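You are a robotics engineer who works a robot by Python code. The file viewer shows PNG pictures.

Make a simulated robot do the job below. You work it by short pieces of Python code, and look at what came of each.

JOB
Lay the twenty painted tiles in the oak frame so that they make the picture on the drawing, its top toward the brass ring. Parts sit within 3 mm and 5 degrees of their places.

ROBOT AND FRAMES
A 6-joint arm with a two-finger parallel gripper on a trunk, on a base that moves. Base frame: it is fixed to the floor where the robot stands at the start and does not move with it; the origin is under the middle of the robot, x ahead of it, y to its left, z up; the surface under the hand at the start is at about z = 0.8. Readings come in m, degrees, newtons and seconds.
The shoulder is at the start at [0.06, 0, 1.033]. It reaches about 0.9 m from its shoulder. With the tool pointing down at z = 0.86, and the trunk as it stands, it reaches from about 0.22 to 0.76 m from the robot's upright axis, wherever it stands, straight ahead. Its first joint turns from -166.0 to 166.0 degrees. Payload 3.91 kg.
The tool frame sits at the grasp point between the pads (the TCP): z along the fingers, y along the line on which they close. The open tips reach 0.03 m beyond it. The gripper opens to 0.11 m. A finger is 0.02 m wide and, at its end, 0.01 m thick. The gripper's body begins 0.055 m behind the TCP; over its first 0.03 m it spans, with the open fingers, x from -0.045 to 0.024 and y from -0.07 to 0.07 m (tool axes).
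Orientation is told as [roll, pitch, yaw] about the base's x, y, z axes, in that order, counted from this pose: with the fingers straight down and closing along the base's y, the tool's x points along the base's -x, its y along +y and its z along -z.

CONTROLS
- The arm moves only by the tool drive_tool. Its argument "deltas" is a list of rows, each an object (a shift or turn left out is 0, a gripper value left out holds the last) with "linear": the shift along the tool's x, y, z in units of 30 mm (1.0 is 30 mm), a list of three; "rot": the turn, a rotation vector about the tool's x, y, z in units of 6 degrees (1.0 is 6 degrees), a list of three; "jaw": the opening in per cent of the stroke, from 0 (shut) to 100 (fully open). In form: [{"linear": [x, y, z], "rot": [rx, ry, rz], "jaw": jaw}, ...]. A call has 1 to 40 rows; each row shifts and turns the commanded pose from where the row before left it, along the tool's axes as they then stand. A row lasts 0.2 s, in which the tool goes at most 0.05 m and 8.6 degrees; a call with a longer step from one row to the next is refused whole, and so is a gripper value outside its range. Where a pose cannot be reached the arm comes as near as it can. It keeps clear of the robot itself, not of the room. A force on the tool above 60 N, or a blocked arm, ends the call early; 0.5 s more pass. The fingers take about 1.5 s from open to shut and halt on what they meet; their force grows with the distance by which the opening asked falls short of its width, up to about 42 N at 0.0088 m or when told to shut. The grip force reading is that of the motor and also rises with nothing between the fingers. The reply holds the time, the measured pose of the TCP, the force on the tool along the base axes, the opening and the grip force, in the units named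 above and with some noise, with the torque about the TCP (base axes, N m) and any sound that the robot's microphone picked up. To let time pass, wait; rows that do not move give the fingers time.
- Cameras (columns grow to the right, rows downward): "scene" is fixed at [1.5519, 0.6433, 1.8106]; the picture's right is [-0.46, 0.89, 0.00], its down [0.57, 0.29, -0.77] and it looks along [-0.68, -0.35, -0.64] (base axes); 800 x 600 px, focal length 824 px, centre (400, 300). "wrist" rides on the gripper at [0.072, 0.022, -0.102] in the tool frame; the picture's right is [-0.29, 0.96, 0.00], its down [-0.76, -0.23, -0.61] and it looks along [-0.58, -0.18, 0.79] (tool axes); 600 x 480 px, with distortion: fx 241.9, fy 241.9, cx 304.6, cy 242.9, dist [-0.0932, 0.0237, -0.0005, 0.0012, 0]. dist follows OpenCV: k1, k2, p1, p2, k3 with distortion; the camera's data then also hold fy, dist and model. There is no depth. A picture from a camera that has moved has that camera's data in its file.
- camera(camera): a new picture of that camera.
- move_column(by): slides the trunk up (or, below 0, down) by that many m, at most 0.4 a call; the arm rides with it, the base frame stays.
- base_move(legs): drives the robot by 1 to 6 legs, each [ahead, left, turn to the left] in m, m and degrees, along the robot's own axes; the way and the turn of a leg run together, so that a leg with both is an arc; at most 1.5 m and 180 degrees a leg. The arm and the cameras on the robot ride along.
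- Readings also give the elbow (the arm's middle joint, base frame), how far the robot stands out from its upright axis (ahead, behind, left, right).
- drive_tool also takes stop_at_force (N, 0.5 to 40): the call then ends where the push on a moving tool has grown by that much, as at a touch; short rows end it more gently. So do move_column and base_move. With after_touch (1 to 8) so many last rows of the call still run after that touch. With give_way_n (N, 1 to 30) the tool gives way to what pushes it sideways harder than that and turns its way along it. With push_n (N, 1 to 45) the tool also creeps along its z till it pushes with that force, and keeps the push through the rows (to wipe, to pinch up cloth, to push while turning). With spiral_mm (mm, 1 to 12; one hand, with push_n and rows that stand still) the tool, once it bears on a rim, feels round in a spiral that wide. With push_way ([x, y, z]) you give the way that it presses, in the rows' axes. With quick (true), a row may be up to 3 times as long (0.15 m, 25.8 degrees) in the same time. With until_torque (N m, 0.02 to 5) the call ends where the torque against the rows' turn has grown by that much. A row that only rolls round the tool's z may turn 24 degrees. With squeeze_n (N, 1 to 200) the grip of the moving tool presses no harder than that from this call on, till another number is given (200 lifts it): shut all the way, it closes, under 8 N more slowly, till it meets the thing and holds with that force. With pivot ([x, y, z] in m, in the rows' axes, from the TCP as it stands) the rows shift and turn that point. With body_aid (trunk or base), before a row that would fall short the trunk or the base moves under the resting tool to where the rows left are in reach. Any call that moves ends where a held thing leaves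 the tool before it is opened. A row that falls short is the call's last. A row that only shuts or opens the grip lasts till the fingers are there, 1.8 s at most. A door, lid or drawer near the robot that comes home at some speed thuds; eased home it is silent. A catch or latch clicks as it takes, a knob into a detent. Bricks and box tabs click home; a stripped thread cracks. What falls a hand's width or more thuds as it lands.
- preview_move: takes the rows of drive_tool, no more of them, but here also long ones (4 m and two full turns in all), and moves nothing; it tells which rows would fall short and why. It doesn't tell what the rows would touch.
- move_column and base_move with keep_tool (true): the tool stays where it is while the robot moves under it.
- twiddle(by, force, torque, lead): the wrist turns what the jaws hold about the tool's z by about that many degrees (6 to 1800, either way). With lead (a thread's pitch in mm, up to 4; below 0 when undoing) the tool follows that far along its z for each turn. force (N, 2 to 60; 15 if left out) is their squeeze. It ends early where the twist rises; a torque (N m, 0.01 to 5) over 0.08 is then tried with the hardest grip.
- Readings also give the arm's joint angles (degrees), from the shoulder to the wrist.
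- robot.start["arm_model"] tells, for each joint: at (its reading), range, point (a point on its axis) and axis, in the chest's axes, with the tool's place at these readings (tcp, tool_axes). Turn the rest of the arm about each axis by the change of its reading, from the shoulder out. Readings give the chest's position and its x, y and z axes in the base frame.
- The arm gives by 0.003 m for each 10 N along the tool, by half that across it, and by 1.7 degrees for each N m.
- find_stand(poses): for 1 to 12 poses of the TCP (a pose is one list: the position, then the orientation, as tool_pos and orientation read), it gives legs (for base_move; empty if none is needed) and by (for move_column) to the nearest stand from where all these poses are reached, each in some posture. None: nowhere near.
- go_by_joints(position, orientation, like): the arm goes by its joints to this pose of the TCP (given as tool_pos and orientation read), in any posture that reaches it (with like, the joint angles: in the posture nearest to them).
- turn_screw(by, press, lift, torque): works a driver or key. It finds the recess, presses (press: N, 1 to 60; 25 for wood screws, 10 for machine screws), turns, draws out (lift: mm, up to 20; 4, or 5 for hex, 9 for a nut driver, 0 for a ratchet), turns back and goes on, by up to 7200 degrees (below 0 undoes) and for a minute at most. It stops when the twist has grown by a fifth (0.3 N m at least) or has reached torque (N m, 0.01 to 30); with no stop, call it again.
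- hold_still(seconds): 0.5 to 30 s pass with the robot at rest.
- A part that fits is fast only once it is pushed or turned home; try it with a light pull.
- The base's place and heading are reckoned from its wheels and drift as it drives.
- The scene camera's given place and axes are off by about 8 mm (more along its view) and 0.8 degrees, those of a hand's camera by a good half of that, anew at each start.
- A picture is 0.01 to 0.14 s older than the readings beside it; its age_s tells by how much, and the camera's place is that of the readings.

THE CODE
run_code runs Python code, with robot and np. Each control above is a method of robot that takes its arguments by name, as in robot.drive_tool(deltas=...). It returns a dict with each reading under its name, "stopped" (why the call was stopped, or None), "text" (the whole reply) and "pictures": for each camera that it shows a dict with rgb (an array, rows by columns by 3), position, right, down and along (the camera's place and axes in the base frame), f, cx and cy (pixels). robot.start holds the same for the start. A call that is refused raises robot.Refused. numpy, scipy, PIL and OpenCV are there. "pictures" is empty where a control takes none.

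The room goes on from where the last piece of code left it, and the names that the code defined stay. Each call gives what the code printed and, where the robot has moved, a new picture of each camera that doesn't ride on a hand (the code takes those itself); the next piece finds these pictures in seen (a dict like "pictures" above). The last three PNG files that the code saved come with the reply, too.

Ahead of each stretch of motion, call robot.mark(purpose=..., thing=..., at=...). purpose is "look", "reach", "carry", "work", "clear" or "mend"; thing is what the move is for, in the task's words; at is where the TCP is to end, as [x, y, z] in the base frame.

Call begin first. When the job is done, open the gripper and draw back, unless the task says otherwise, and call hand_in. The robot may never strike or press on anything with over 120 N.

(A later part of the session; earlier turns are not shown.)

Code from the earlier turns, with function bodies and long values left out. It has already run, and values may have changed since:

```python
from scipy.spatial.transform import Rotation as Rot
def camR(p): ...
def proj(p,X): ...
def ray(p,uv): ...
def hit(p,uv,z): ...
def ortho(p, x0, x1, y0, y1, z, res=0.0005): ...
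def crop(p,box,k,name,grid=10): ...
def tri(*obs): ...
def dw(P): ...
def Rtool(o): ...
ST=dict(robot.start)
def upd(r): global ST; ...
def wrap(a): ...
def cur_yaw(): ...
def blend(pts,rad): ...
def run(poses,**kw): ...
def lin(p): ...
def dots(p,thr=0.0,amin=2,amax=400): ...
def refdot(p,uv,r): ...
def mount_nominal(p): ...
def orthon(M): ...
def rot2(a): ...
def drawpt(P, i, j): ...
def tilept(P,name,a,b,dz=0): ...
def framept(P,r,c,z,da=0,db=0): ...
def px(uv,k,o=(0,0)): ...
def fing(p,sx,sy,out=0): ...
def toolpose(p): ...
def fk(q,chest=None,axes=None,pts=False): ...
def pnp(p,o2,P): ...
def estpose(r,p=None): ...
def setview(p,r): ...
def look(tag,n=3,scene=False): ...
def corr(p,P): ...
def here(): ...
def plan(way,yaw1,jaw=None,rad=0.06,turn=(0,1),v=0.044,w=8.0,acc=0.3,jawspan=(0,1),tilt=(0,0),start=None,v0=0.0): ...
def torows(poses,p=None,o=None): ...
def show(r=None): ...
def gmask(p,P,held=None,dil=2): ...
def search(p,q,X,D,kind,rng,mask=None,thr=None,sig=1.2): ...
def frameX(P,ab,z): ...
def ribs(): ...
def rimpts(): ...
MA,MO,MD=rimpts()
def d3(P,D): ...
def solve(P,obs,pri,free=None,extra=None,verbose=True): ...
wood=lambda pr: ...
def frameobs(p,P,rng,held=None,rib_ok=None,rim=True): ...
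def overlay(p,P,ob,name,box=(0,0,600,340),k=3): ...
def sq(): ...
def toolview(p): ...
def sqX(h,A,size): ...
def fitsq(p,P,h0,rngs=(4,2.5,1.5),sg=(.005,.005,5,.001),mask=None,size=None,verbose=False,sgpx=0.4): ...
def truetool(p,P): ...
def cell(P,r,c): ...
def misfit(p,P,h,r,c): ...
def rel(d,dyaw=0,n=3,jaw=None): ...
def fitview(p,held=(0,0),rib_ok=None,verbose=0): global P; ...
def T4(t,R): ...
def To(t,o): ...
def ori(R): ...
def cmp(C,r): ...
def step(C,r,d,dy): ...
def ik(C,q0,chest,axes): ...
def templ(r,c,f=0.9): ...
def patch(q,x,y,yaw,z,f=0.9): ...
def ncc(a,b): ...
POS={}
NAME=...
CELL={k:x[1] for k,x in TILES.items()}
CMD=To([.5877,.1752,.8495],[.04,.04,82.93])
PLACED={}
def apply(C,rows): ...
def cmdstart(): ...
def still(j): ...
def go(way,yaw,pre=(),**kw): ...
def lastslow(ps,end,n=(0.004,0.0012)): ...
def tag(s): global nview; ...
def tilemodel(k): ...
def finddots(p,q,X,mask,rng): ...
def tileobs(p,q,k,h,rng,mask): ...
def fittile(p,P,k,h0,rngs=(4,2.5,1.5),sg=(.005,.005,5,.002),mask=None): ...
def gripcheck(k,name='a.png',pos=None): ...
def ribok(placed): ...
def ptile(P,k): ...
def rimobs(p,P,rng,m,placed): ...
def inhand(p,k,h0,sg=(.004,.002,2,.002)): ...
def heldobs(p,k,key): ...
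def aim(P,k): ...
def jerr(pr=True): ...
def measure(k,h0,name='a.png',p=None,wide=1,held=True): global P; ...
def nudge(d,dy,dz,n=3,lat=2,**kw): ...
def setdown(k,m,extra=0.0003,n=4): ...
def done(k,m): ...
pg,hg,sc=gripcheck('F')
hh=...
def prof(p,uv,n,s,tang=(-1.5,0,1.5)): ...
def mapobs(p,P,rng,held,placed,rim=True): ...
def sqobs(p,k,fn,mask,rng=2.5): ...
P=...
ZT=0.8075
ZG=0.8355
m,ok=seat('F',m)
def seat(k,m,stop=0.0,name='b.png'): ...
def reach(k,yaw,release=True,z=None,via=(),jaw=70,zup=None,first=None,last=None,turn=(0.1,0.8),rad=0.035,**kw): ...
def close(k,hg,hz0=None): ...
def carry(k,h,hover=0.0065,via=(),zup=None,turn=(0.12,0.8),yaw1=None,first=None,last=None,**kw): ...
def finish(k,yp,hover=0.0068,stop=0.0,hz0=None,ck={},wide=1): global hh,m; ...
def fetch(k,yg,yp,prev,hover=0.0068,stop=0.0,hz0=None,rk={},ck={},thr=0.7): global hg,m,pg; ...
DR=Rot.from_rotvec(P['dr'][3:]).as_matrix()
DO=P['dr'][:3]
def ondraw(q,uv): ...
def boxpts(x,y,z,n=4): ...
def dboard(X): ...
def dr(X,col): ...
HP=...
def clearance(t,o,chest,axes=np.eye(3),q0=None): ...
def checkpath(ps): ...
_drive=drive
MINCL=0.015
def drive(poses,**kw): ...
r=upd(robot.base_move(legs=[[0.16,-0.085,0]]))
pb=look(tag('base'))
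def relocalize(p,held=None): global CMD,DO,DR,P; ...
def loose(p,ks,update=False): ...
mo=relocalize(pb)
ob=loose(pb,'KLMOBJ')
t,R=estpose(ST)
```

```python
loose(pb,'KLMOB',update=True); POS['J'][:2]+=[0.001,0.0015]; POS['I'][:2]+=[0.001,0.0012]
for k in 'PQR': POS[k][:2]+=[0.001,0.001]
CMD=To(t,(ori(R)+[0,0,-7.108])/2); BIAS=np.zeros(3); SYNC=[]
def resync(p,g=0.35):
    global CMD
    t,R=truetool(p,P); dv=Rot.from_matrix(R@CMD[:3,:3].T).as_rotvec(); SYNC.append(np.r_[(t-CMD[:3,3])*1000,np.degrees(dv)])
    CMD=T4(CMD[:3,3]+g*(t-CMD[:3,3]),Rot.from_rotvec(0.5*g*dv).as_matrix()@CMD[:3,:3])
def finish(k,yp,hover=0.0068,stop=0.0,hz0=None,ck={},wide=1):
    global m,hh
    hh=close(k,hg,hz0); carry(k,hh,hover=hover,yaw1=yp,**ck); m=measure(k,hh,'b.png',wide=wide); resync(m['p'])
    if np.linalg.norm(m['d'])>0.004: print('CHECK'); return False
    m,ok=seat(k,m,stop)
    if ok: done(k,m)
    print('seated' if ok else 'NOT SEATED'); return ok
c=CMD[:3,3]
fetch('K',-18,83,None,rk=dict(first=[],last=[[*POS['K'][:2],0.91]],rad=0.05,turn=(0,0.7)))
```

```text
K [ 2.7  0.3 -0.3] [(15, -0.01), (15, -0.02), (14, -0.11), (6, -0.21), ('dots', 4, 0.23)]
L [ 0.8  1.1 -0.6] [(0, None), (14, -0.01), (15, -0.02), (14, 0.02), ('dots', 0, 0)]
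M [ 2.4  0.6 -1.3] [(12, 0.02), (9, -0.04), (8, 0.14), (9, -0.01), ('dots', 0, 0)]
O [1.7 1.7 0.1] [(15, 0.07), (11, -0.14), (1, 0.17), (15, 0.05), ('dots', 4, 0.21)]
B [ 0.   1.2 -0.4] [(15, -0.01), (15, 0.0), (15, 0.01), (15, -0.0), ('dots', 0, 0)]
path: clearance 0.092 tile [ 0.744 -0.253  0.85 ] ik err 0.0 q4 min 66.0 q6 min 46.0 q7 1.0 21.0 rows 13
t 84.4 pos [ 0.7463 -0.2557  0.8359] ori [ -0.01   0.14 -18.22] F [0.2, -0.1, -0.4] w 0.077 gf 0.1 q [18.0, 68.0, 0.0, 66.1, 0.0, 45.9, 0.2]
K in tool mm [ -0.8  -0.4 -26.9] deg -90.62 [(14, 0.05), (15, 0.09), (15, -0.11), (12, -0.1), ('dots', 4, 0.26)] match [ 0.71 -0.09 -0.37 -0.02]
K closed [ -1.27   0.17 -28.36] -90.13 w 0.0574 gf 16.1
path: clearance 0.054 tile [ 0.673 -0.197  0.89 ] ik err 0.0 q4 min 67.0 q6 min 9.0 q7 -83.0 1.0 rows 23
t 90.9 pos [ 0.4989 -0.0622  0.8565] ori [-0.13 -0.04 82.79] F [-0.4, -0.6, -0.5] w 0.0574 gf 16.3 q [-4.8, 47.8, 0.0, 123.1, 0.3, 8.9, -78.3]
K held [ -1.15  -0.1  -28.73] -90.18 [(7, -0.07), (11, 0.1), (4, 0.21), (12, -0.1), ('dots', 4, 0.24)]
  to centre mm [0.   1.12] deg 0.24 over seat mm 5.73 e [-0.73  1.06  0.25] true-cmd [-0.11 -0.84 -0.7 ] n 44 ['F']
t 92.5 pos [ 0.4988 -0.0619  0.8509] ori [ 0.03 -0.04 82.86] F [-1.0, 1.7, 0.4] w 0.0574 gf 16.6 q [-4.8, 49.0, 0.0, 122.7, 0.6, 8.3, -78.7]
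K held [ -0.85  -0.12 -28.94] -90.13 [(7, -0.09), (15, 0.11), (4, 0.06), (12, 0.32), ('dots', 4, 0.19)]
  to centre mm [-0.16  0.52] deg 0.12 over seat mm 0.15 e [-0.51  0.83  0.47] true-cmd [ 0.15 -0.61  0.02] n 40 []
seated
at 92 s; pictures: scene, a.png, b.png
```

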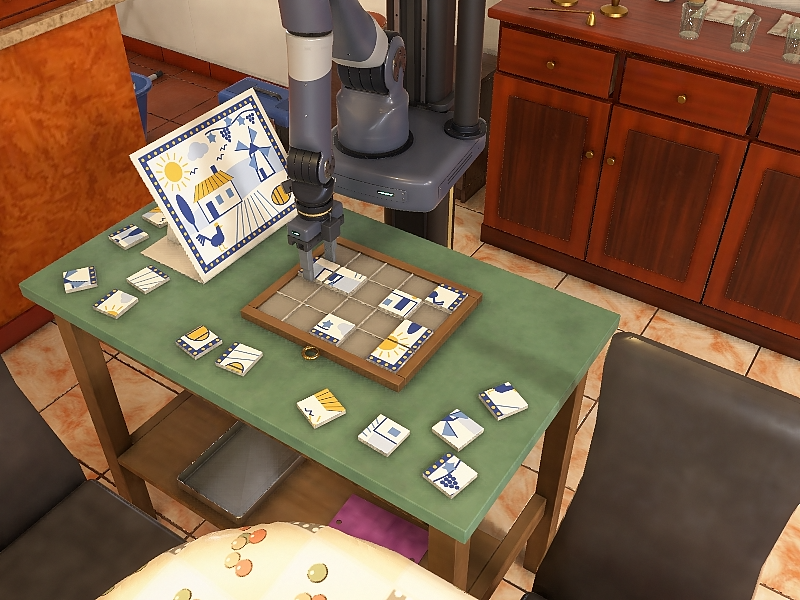

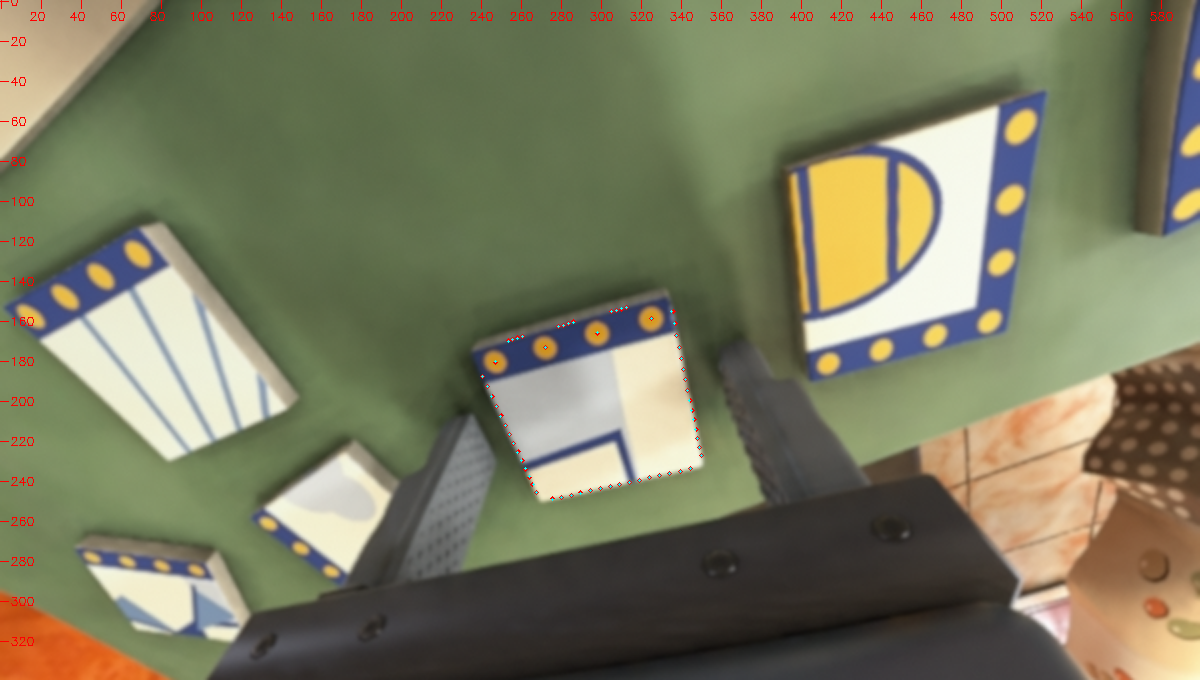

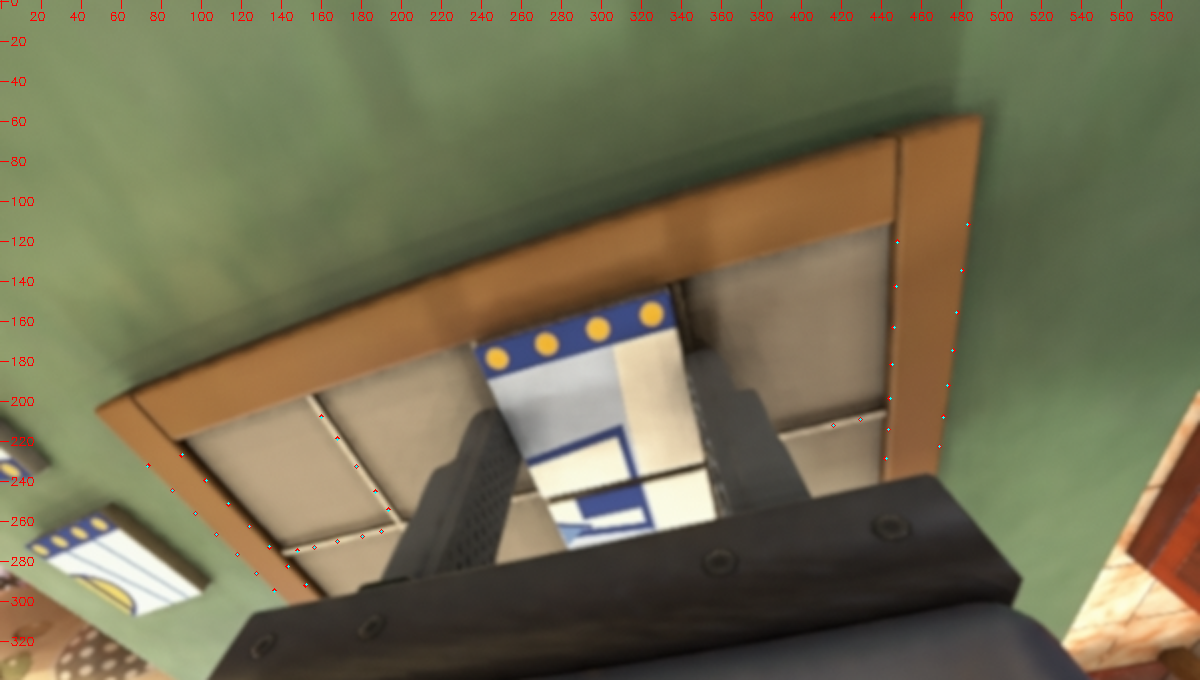

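```python
_rimobs=rimobs
def rimobs(p,P,rng,m,placed):
    out=_rimobs(p,P,rng,m,placed); q=corr(p,P); occ={CELL[k] for k in placed}
    X=frameX(P,MA*P['pitch']+MO*P['rw'][0],P['zrim'][0]); face=((q['position']-X)*d3(P,MO)).sum(1)
    emp=np.array([(int(np.floor(2-a+o[0]*.3)),int(np.floor(2.5-b+o[1]*.3))) not in occ for (a,b),o in zip(MA,MO)])
    s=np.where((face>0.02)&emp)[0]
    if len(s):
        i,uv,n=search(p,q,X[s],d3(P,MD[s]),lambda pr:-pr[...,2],rng,m); i=s[i]
        if len(i): out.append((p,lambda P,i=i:frameX(P,MA[i]*P['pitch']+MO[i]*P['rw'][0],P['zrim'][0]),uv,1.0,n))
    return out
m=measure('K',m['h'],'b.png',p=m['p']) if False else m
loose(pg,'JO',update=True)
def overway(k,zend):
    c=CMD[:3,3]; g=POS[k][:2]+[-0.001,-0.008]
    return [[c[0],c[1]-0.01,0.93],[0.5*(c[0]+g[0])+0.03,-0.245,1.118],[g[0],g[1],1.135],[g[0],g[1],1.0],[*POS[k][:2],zend]]
robot.mark(purpose='clear',thing=NAME['K'],at=CMD[:3,3].tolist()); drive([still(61)])
robot.mark(purpose='reach',thing=NAME['R'],at=[*POS['R'][:2],ZG])
ps=go(overway('R',0.885),79.7,jaw=70,jawspan=(0.1,1),rad=[0.06,0.10,0.06,0.04]); MINCL=0.025; drive(ps); show()
pr_=look(tag('Rh')); ob=loose(pr_,'RQP'); overlay(pr_,P,ob,'a.png')
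```

```text
J [ 0.8 -1.4 -0.2] [(12, -0.02), (11, 0.02), (10, -0.03), (0, None), ('dots', 0, 0)]
O [ 1.  -1.8 -0.1] [(15, 0.03), (15, -0.35), (12, -0.01), (14, 0.01), ('dots', 4, 0.33)]
path: clearance 0.049 tile [ 0.424 -0.312  1.122] ik err 0.0 q4 min 93.0 q6 min 10.0 q7 -152.0 -78.0 rows 22
t 98.6 pos [ 0.3548 -0.4657  0.8846] ori [-0.05 -0.09 79.93] F [0.3, -0.2, 0.4] w 0.0772 gf 0.1 q [71.2, 48.9, 0.0, 100.4, 0.2, 30.7, -151.3]
R [ 1.1 -5.2  1.8] [(12, -0.2), (14, 0.11), (15, -0.06), (12, 0.07), ('dots', 6, 0.08)]
Q [-1.4 -3.   0.7] [(2, 0.2), (7, -0.01), (15, -0.0), (15, 0.02), ('dots', 0, 0)]
P [ 0.3 -2.2 -0.1] [(12, -0.11), (10, -0.15), (11, -0.02), (15, -0.02), ('dots', 4, 0.17)]
at 99 s; pictures: scene, a.png
```

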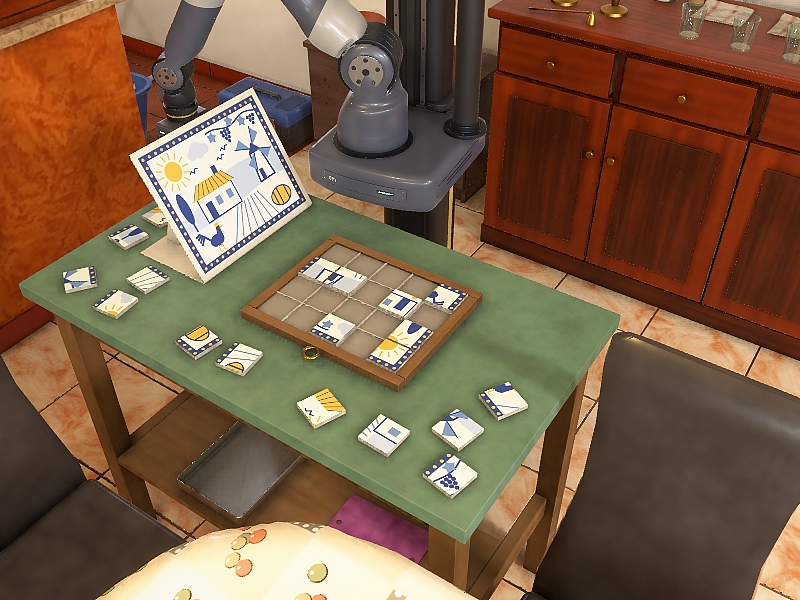

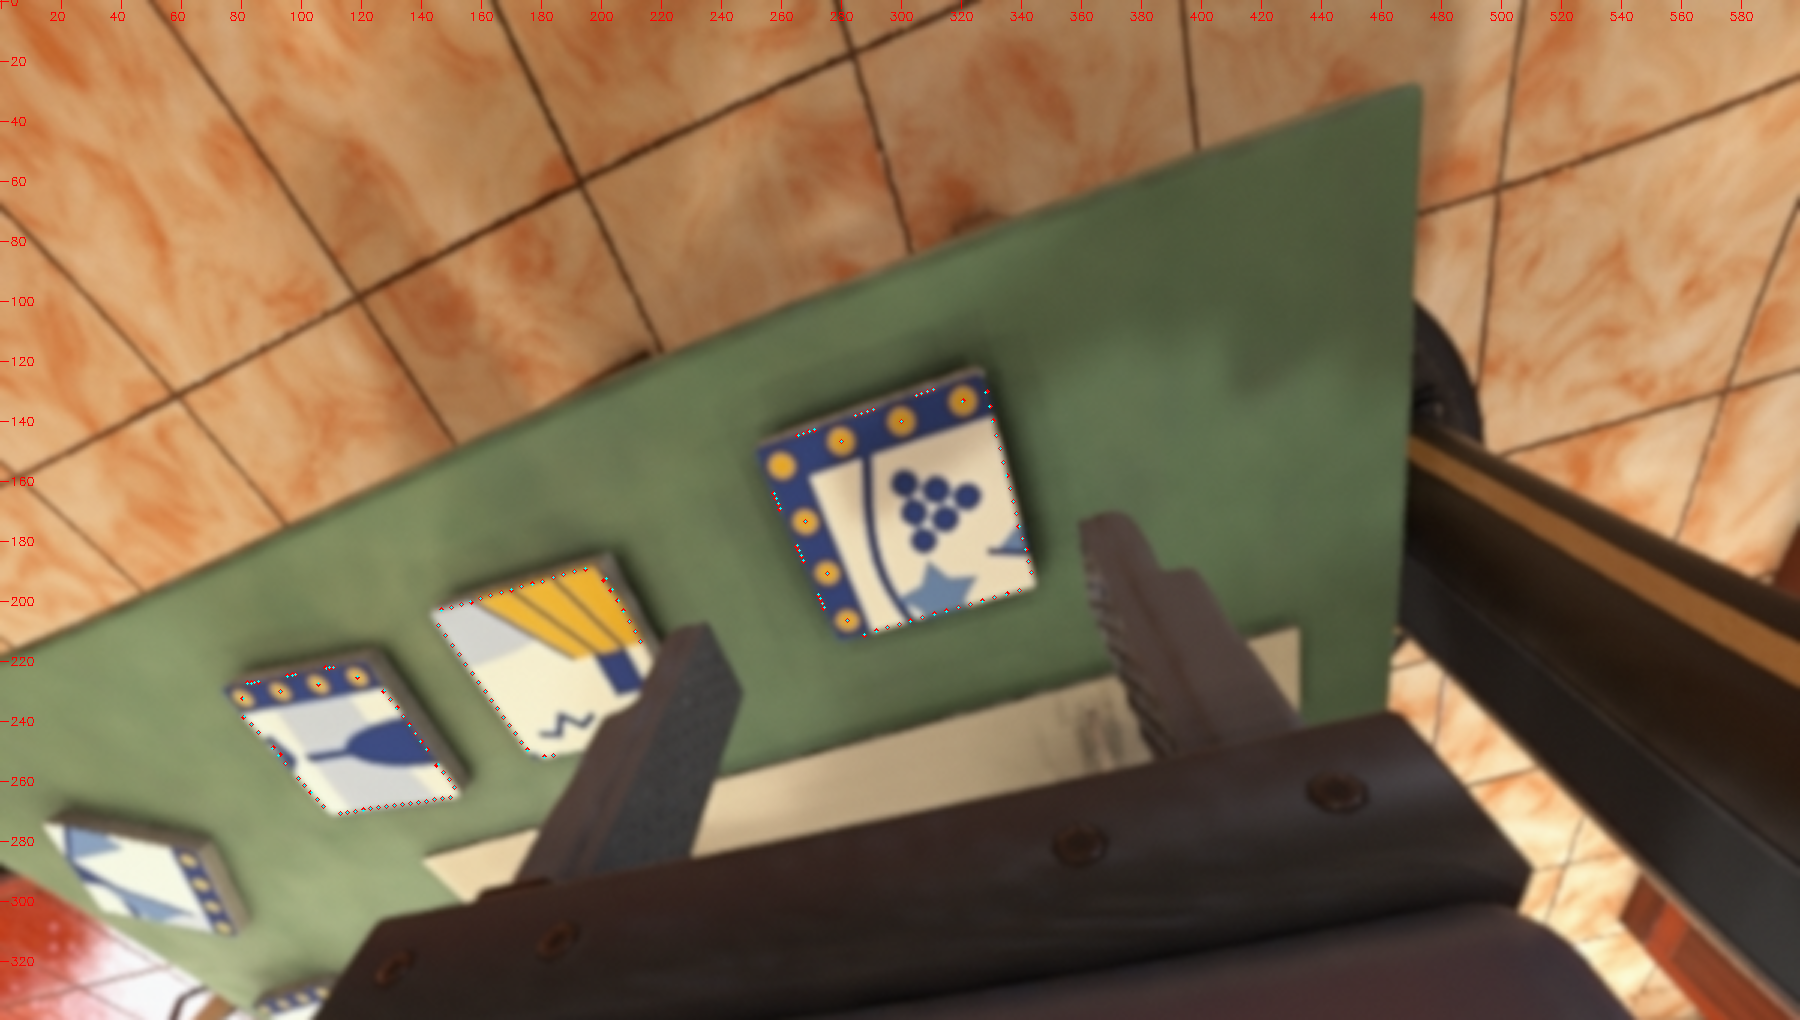

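```python
loose(pr_,'RQP',update=True)
g=np.r_[POS['R'][:2],ZG]; yg=POS['R'][2]+90
ps=go([g+[0,0,0.025],g+[0,0,0.005]],yg,rad=0.015,v=0.022); ps+=[(g+[0,0,z_],ps[-1][1],70) for z_ in(0.0015,0)]
drive(ps); show(); pg,hg,sc=gripcheck('R')
def overback(k):
    c=CMD[:3,3]; e=cell(P,*CELL[k]); g=c[:2]+[-0.001,-0.008]
    mid=g+(e-g)*min(0.62,(0.215)/(e[1]-g[1]))
    return dict(first=[[c[0],c[1],0.90],[g[0],g[1],1.0],[g[0],g[1],1.135]],via=[[mid[0],mid[1],1.122]],last=0.93,rad=[0.03,0.04,0.06,0.10,0.05],turn=(0.35,0.85))
if sc[0]>0.7 and np.abs(hg[:2]).max()<0.005: finish('R',83,ck=overback('R'))
```

```text
R [ 1.1 -5.2  1.8] [(12, -0.2), (14, 0.11), (15, -0.06), (12, 0.07), ('dots', 6, 0.08)]
Q [-1.4 -3.   0.7] [(2, 0.2), (7, -0.01), (15, -0.0), (15, 0.02), ('dots', 0, 0)]
P [ 0.3 -2.2 -0.1] [(12, -0.11), (10, -0.15), (11, -0.02), (15, -0.02), ('dots', 4, 0.17)]
t 100.2 pos [ 0.3553 -0.4697  0.8345] ori [-0.16 -0.15 81.64] F [0.0, -0.8, -0.2] w 0.0772 gf 0.0 q [71.3, 56.8, 0.0, 98.0, 0.4, 25.2, -153.3]
R in tool mm [  1.8   2.6 -26.6] deg -90.21 [(12, -0.04), (14, 0.08), (15, 0.0), (12, -0.12), ('dots', 6, 0.16)] match [ 0.76  0.19 -0.17  0.09]
R closed [  2.33   0.05 -27.11] -90.06 w 0.0575 gf 16.3
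path: clearance 0.05 tile [ 0.456 -0.321  1.125] ik err 0.0 q4 min 92.0 q6 min 26.0 q7 -153.0 -82.0 rows 27
t 107.3 pos [ 0.6216 -0.0792  0.8549] ori [-0.02  0.22 83.22] F [0.0, -0.3, -0.9] w 0.0575 gf 16.1 q [-1.1, 52.9, 0.0, 100.7, -0.5, 26.3, -81.7]
R held [  2.25  -0.   -27.06] -90.04 [(6, 0.01), (13, 0.0), (3, 0.1), (12, -0.18), ('dots', 4, 0.21)]
  to centre mm [-1.29 -0.46] deg -0.24 over seat mm 6.3 e [-0.57  0.8   0.8 ] true-cmd [ 0.93  1.17 -0.55] n 139 ['F', 'K']
R held [  2.26  -0.02 -27.07] -90.05 [(6, 0.01), (13, -0.0), (3, 0.1), (12, -0.14), ('dots', 4, 0.21)]
  to centre mm [0.04 0.86] deg -0.22 over seat mm 5.73 e [-0.87  1.08  0.85] true-cmd [ 0.01  0.15 -0.02] n 139 ['F', 'K']
STOPPED stopped in row 3: the force on the tool changed by as much a
t 109.0 pos [ 0.6208 -0.0812  0.8525] ori [-0.02  0.22 83.22] F [-0.1, 0.8, -0.3] w 0.0575 gf 16.0 q [-0.8, 53.2, 0.0, 100.8, -0.5, 25.9, -82.0]
R held [  2.38  -0.04 -27.22] -90.03 [(6, 0.0), (13, 0.1), (3, 0.01), (12, -0.11), ('dots', 4, 0.17)]
  to centre mm [-0.22  1.27] deg -0.27 over seat mm 3.75 e [-0.85  1.2   0.86] true-cmd [ 0.04 -0.57  0.19] n 136 ['F', 'K']
NOT SEATED
at 109 s; pictures: scene, a.png, b.png
```

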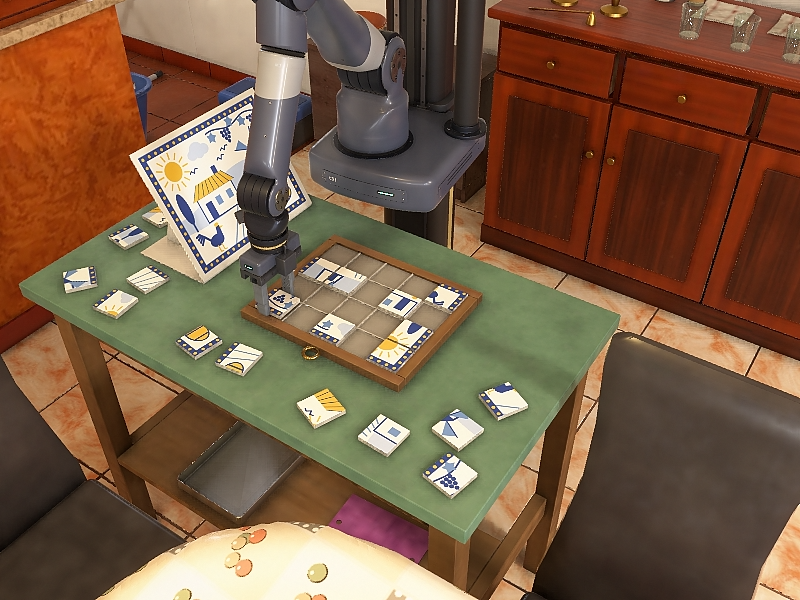

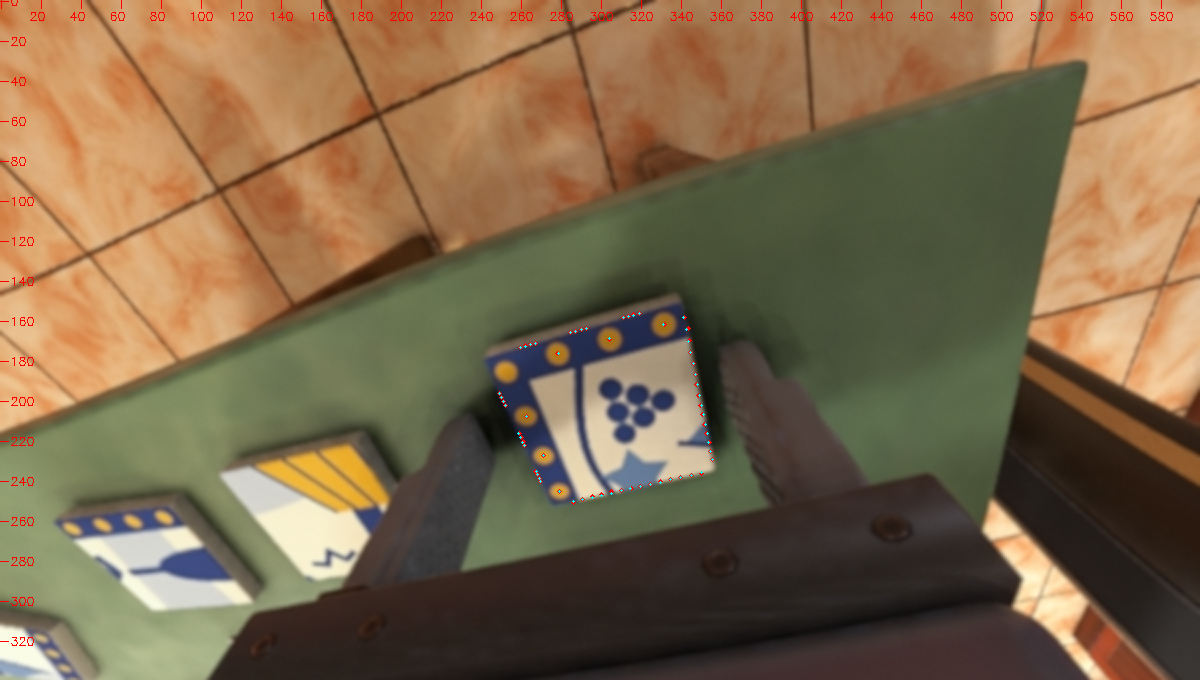

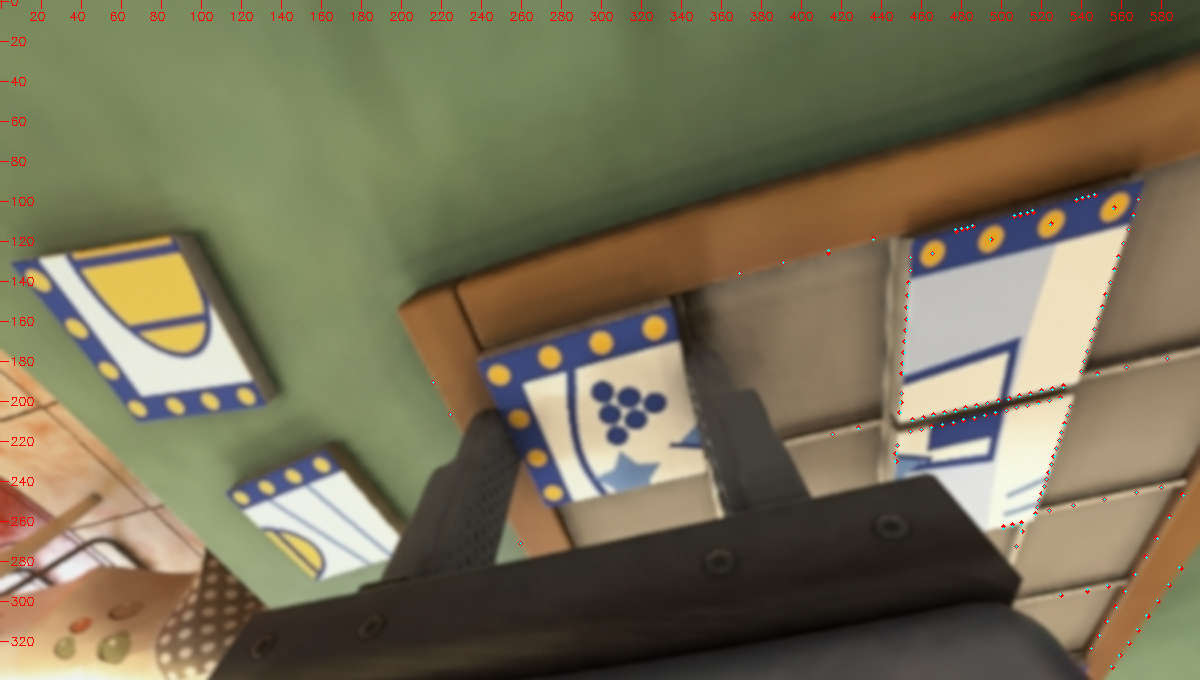

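```python
def aim(P,k):
    r,c=CELL[k]; off=np.array([(r==3)*1.-(r==0),(c==4)*1.-(c==0)])*-0.0001
    return cell(P,r,c)+rot2(P['fr'][2])@off
def reseat(k,m,stop=0.0):
    robot.mark(purpose='mend',thing=NAME[k],at=(CMD[:3,3]+np.r_[m['dc'],stop-m['over']]).tolist())
    c=CMD[:3,3].copy(); o=ori(CMD[:3,:3])+[0,0,m['dy'] if abs(m['dy'])>0.3 else 0]; d=m['dc']*0.8; n=3
    ps=[(c+np.r_[d,0.0004],o,None),(c+np.r_[d,0],o,None)]+[(c+np.r_[d,(stop-m['over']-0.0002)*i/n],o,None) for i in range(1,n+1)]
    drive(ps,stop_at_force=3.5); show(); m=measure(k,m['h'],'b.png')
    ok=m['over']<max(stop+0.0008,0.0025) and np.linalg.norm(m['dc'])<0.0015
    if ok: done(k,m)
    print('seated' if ok else 'NOT SEATED'); return m,ok
m,ok=reseat('R',m)
```

```text
STOPPED stopped in row 5: the force on the tool changed by as much a
t 110.7 pos [ 0.6201 -0.0805  0.849 ] ori [-0.28  0.11 82.9 ] F [-0.3, 0.1, -0.4] w 0.0575 gf 15.5 q [-0.9, 53.7, 0.0, 100.9, -0.3, 25.1, -81.7]
R held [  2.7   -0.14 -27.59] -90.01 [(6, -0.2), (13, 0.09), (3, -0.11), (12, 0.31), ('dots', 4, 0.14)]
  to centre mm [-0.43 -0.27] deg 0.02 over seat mm -0.22 e [-0.4   1.38  0.62] true-cmd [ 0.12 -0.42  0.13] n 135 ['F', 'K']
seated
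at 111 s; pictures: scene, b.png
```

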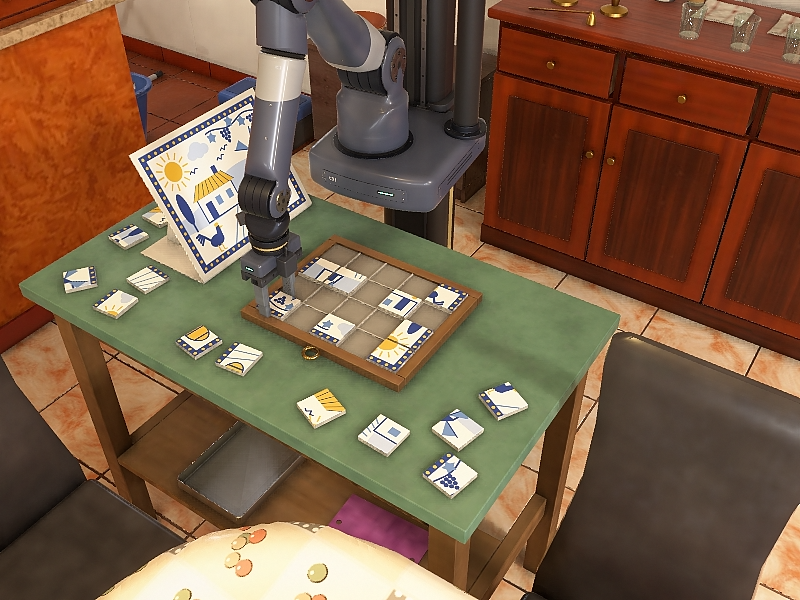

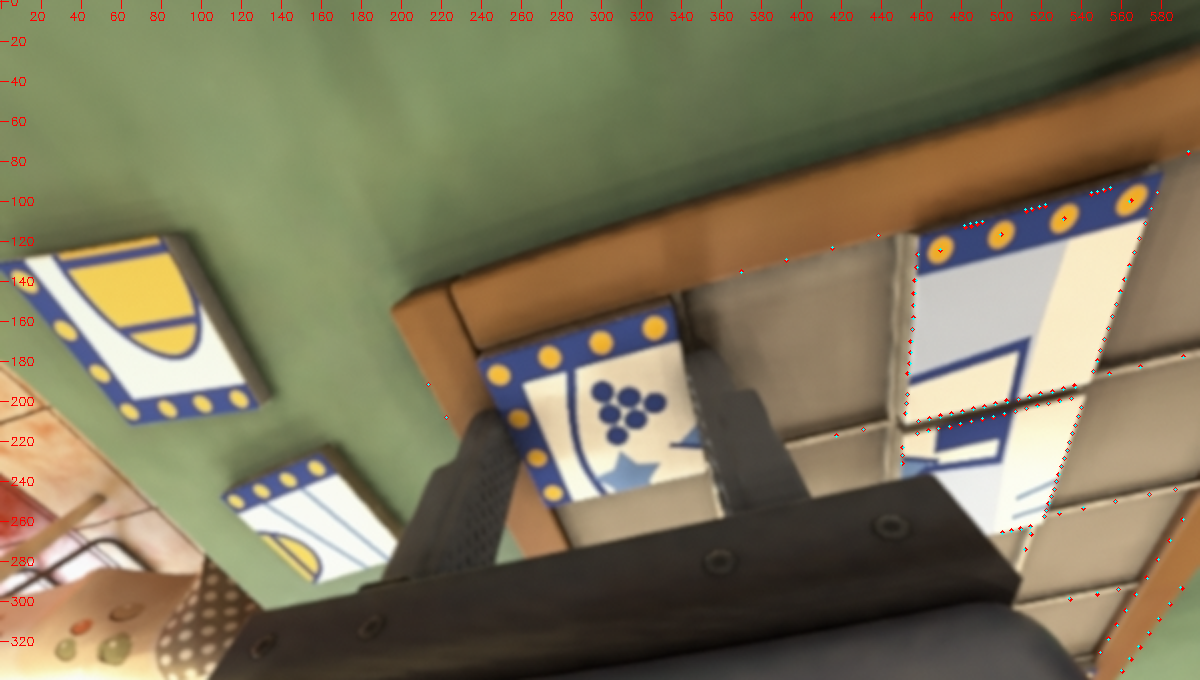

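```python
loose(m['p'],'JI',update=True)
def seat(k,m,stop=0.0,name='b.png'):
    if np.linalg.norm(m['d'])>0.0007 or abs(m['dy'])>0.6:
        nudge(m['d']*0.7,m['dy'],min(0,max(0.0054,stop+0.0016)-m['over']),n=2,lat=1); m=measure(k,m['h'],None)
        if np.linalg.norm(m['d'])>0.0013: print('still off'); return m,False
    nudge(m['d']*0.7,m['dy'] if abs(m['dy'])>0.35 else 0,stop-m['over']-(0.0001 if stop==0 else 0),n=4 if stop==0 else 2,lat=1,stop_at_force=3.5); show()
    m=measure(k,m['h'],name); return m,m['over']<max(stop+0.0008,0.0025) and np.linalg.norm(m['dc'])<0.0015
MINCL=0.018
fetch('B',169.5,83,'R')
```

```text
J [-2.2 -2.2  0. ] [(12, -0.16), (14, -0.01), (12, 0.16), (12, -0.05), ('dots', 6, 0.13)]
I [-1.7  0.1 -0.3] [(8, 0.09), (11, -0.14), (12, -0.02), (8, -0.13), ('dots', 4, 0.1)]
path: clearance 0.14 tile [ 0.62  -0.079  0.858] ik err 0.0 q4 min 30.0 q6 min 27.0 q7 -142.0 -81.0 rows 19
t 115.4 pos [0.7994 0.2303 0.8357] ori [ -0.11   0.22 168.99] F [-0.1, 0.4, 0.5] w 0.0772 gf 0.0 q [-28.9, 83.3, 0.0, 30.3, 0.0, 66.1, -140.1]
B in tool mm [  0.4   0.6 -28.5] deg -90.02 [(15, 0.1), (15, -0.09), (15, 0.09), (15, -0.1), ('dots', 0, 0)] match [0.8  0.06 0.03 0.03]
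B closed [  0.81  -0.02 -28.26] -90.01 w 0.0571 gf 15.4
path: clearance 0.216 upper [0.8   0.231 0.844] ik err 0.0 q4 min 30.0 q6 min 17.0 q7 -140.0 -56.0 rows 21
t 121.1 pos [0.5128 0.0585 0.8582] ori [-0.09  0.14 83.04] F [-0.6, -0.6, -0.6] w 0.0571 gf 16.4 q [-26.8, 48.8, 0.0, 114.8, -0.5, 16.3, -55.8]
B held [  1.23  -0.08 -28.52] -90.03 [(8, 0.05), (6, -0.05), (4, 0.15), (15, -0.02), ('dots', 0, 0)]
  to centre mm [ 0.5  -0.23] deg -0.1 over seat mm 7.4 e [-0.02  0.96  0.14] true-cmd [-0.67 -0.08  0.86] n 222 ['F', 'N', 'K', 'R']
t 122.2 pos [0.5133 0.0578 0.8505] ori [-0.03  0.21 82.97] F [-0.3, -0.3, 0.3] w 0.0571 gf 16.6 q [-26.6, 50.3, 0.0, 114.4, -0.5, 15.3, -55.9]
B held [  1.39  -0.23 -28.74] -90.05 [(8, -0.1), (15, 0.1), (4, -0.1), (15, 0.1), ('dots', 0, 0)]
  to centre mm [-0.24  0.14] deg -0.09 over seat mm -0.46 e [-0.1   1.18  0.25] true-cmd [-0.18 -0.39  0.43] n 192 ['F', 'N', 'K', 'R']
seated
at 122 s; pictures: scene, a.png, b.png
```

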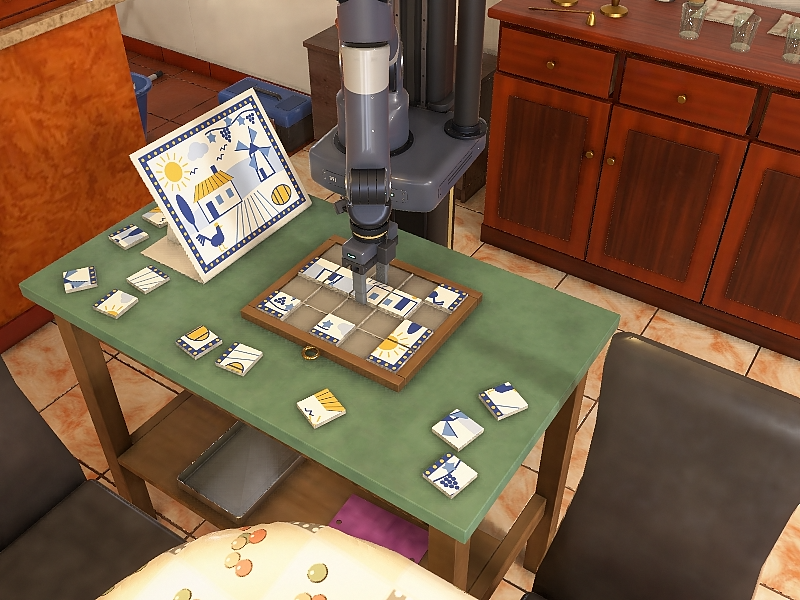

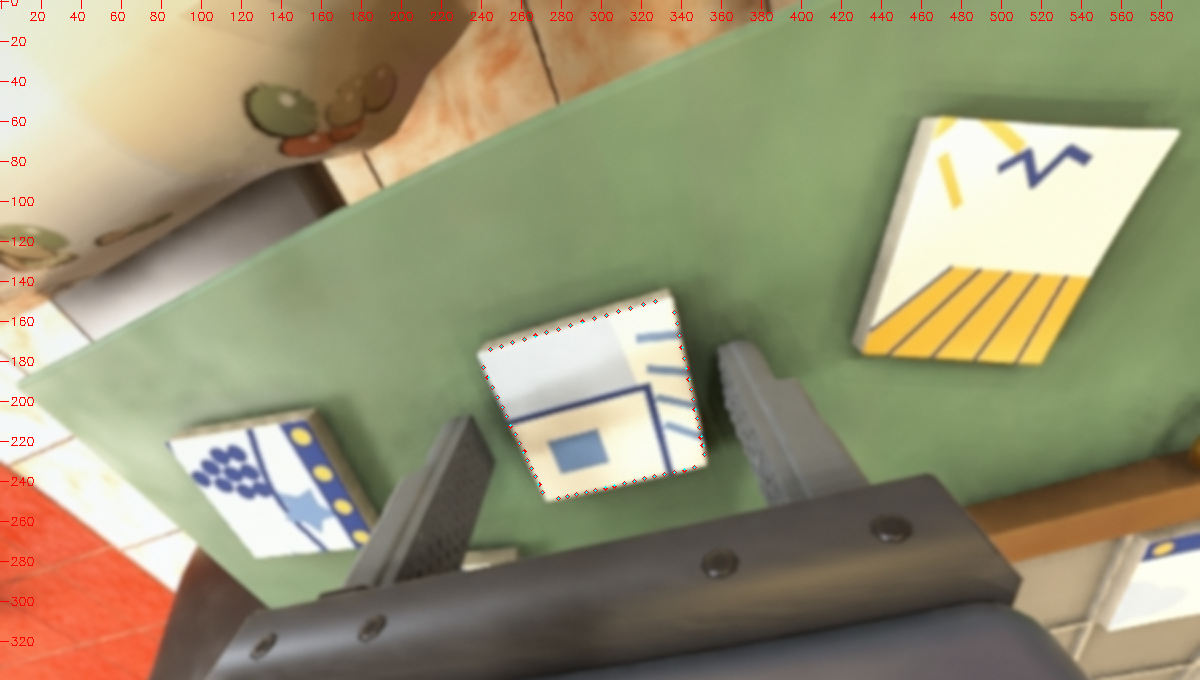

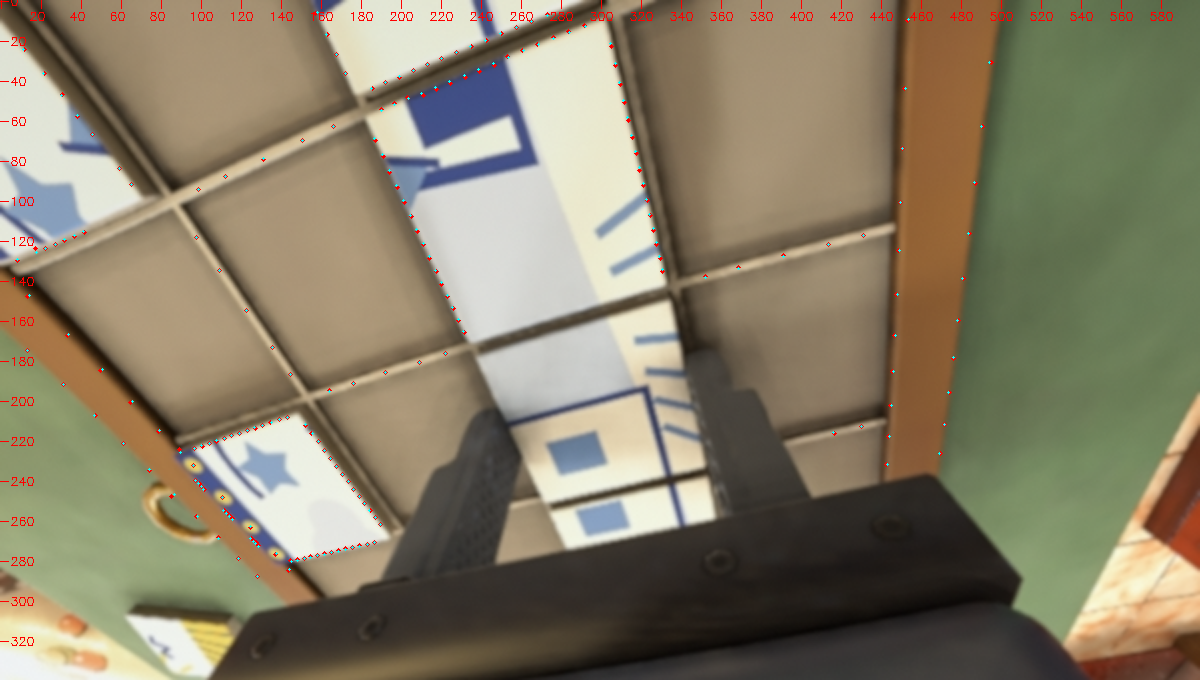

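```python
loose(pg,'CA',update=True)
def overway(k):
    c=CMD[:3,3]; g=POS[k][:2]+[-0.001,-0.008]; mid=g+(c[:2]-g)*min(0.62,0.225/(c[1]-g[1]))
    return dict(first=[[c[0],c[1],0.92]],via=[[mid[0],mid[1],1.118]],last=[[g[0],g[1],1.135],[g[0],g[1],1.0],[*POS[k][:2],0.89]],rad=[0.05,0.10,0.06,0.04,0.03],turn=(0.1,0.6))
def fetch2(k,yg,yp,prev,**kw):
    global pg,hg
    yg=yg+(POS[k][2]-yg+45)%90-45
    reach(k,yg,release=prev,**overway(k)); pg,hg,sc=gripcheck(k)
    if not(sc[0]>0.65 and np.abs(hg[:2]).max()<0.007 and abs((hg[2]+45)%90-45)<4): print('CHECK'); return False
    return finish(k,yp,ck=overback(k),**kw)
MINCL=0.025
fetch2('Q',77.4,-7,'B')
```

```text
C [ 0.7 -0.3  0.5] [(15, 0.12), (14, -0.14), (15, 0.21), (15, -0.2), ('dots', 0, 0)]
A [ 0.7  0.3 -0.5] [(10, 0.84), (15, -0.11), (15, 0.11), (12, -0.04), ('dots', 3, 0.2)]
path: clearance 0.05 forearm [ 0.468 -0.472  0.836] ik err 0.0 q4 min 82.0 q6 min 17.0 q7 -137.0 -56.0 rows 27
t 129.3 pos [ 0.4692 -0.4751  0.8321] ori [-0.27 -0.22 78.19] F [-1.2, 0.3, -0.4] w 0.0773 gf 0.0 q [58.0, 60.3, 0.0, 87.1, 0.7, 32.5, -136.8]
Q in tool mm [  2.5   2.2 -26.1] deg -0.28 [(15, -0.01), (14, 0.01), (13, 0.01), (15, -0.0), ('dots', 0, 0)] match [ 0.84 -0.06 -0.29  0.13]
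Q closed [  2.08  -0.1  -26.69] 0.06 w 0.0572 gf 15.9
path: clearance 0.049 tile [ 0.5   -0.316  1.122] ik err 0.0 q4 min 82.0 q6 min 24.0 q7 -136.0 29.0 rows 29
t 137.3 pos [0.5723 0.051  0.8557] ori [ 0.05 -0.14 -7.01] F [0.6, -0.1, 0.0] w 0.0572 gf 16.2 q [-21.6, 51.6, 0.0, 105.2, 0.1, 23.0, 28.5]
Q held [  2.57  -0.09 -27.07] 0.04 [(9, 0.15), (2, 0.24), (13, 0.05), (7, -0.01), ('dots', 0, 0)]
  to centre mm [-0.58  0.68] deg -0.12 over seat mm 6.28 e [ 0.07  1.32 -0.01] true-cmd [-0.01 -0.58 -0.15] n 354 ['T', 'G', 'F', 'S', 'K', 'R', 'B']
Q held [  2.65  -0.15 -27.23] 0.06 [(9, 0.06), (2, 0.09), (13, 0.01), (7, -0.01), ('dots', 0, 0)]
  to centre mm [-0.66  0.58] deg -0.12 over seat mm 5.67 e [-0.12  1.71  0.39] true-cmd [ 0.44 -0.71  0.34] n 352 ['T', 'G', 'F', 'S', 'K', 'R', 'B']
STOPPED stopped in row 4: the force on the tool changed by as much a
t 139.2 pos [0.572  0.0526 0.8505] ori [ 0.03 -0.16 -6.95] F [-0.1, -0.8, 0.0] w 0.0572 gf 16.0 q [-21.9, 52.4, 0.0, 105.0, 0.0, 22.4, 28.8]
Q held [  2.81  -0.35 -27.65] 0.03 [(15, 0.0), (3, 0.48), (15, -0.01), (7, 0.0), ('dots', 0, 0)]
  to centre mm [-0.32 -0.56] deg -0.1 over seat mm 0.89 e [-0.18  1.29  0.38] true-cmd [0.4  0.26 0.27] n 349 ['T', 'G', 'F', 'S', 'K', 'R', 'B']
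seated
at 139 s; pictures: scene, a.png, b.png
```

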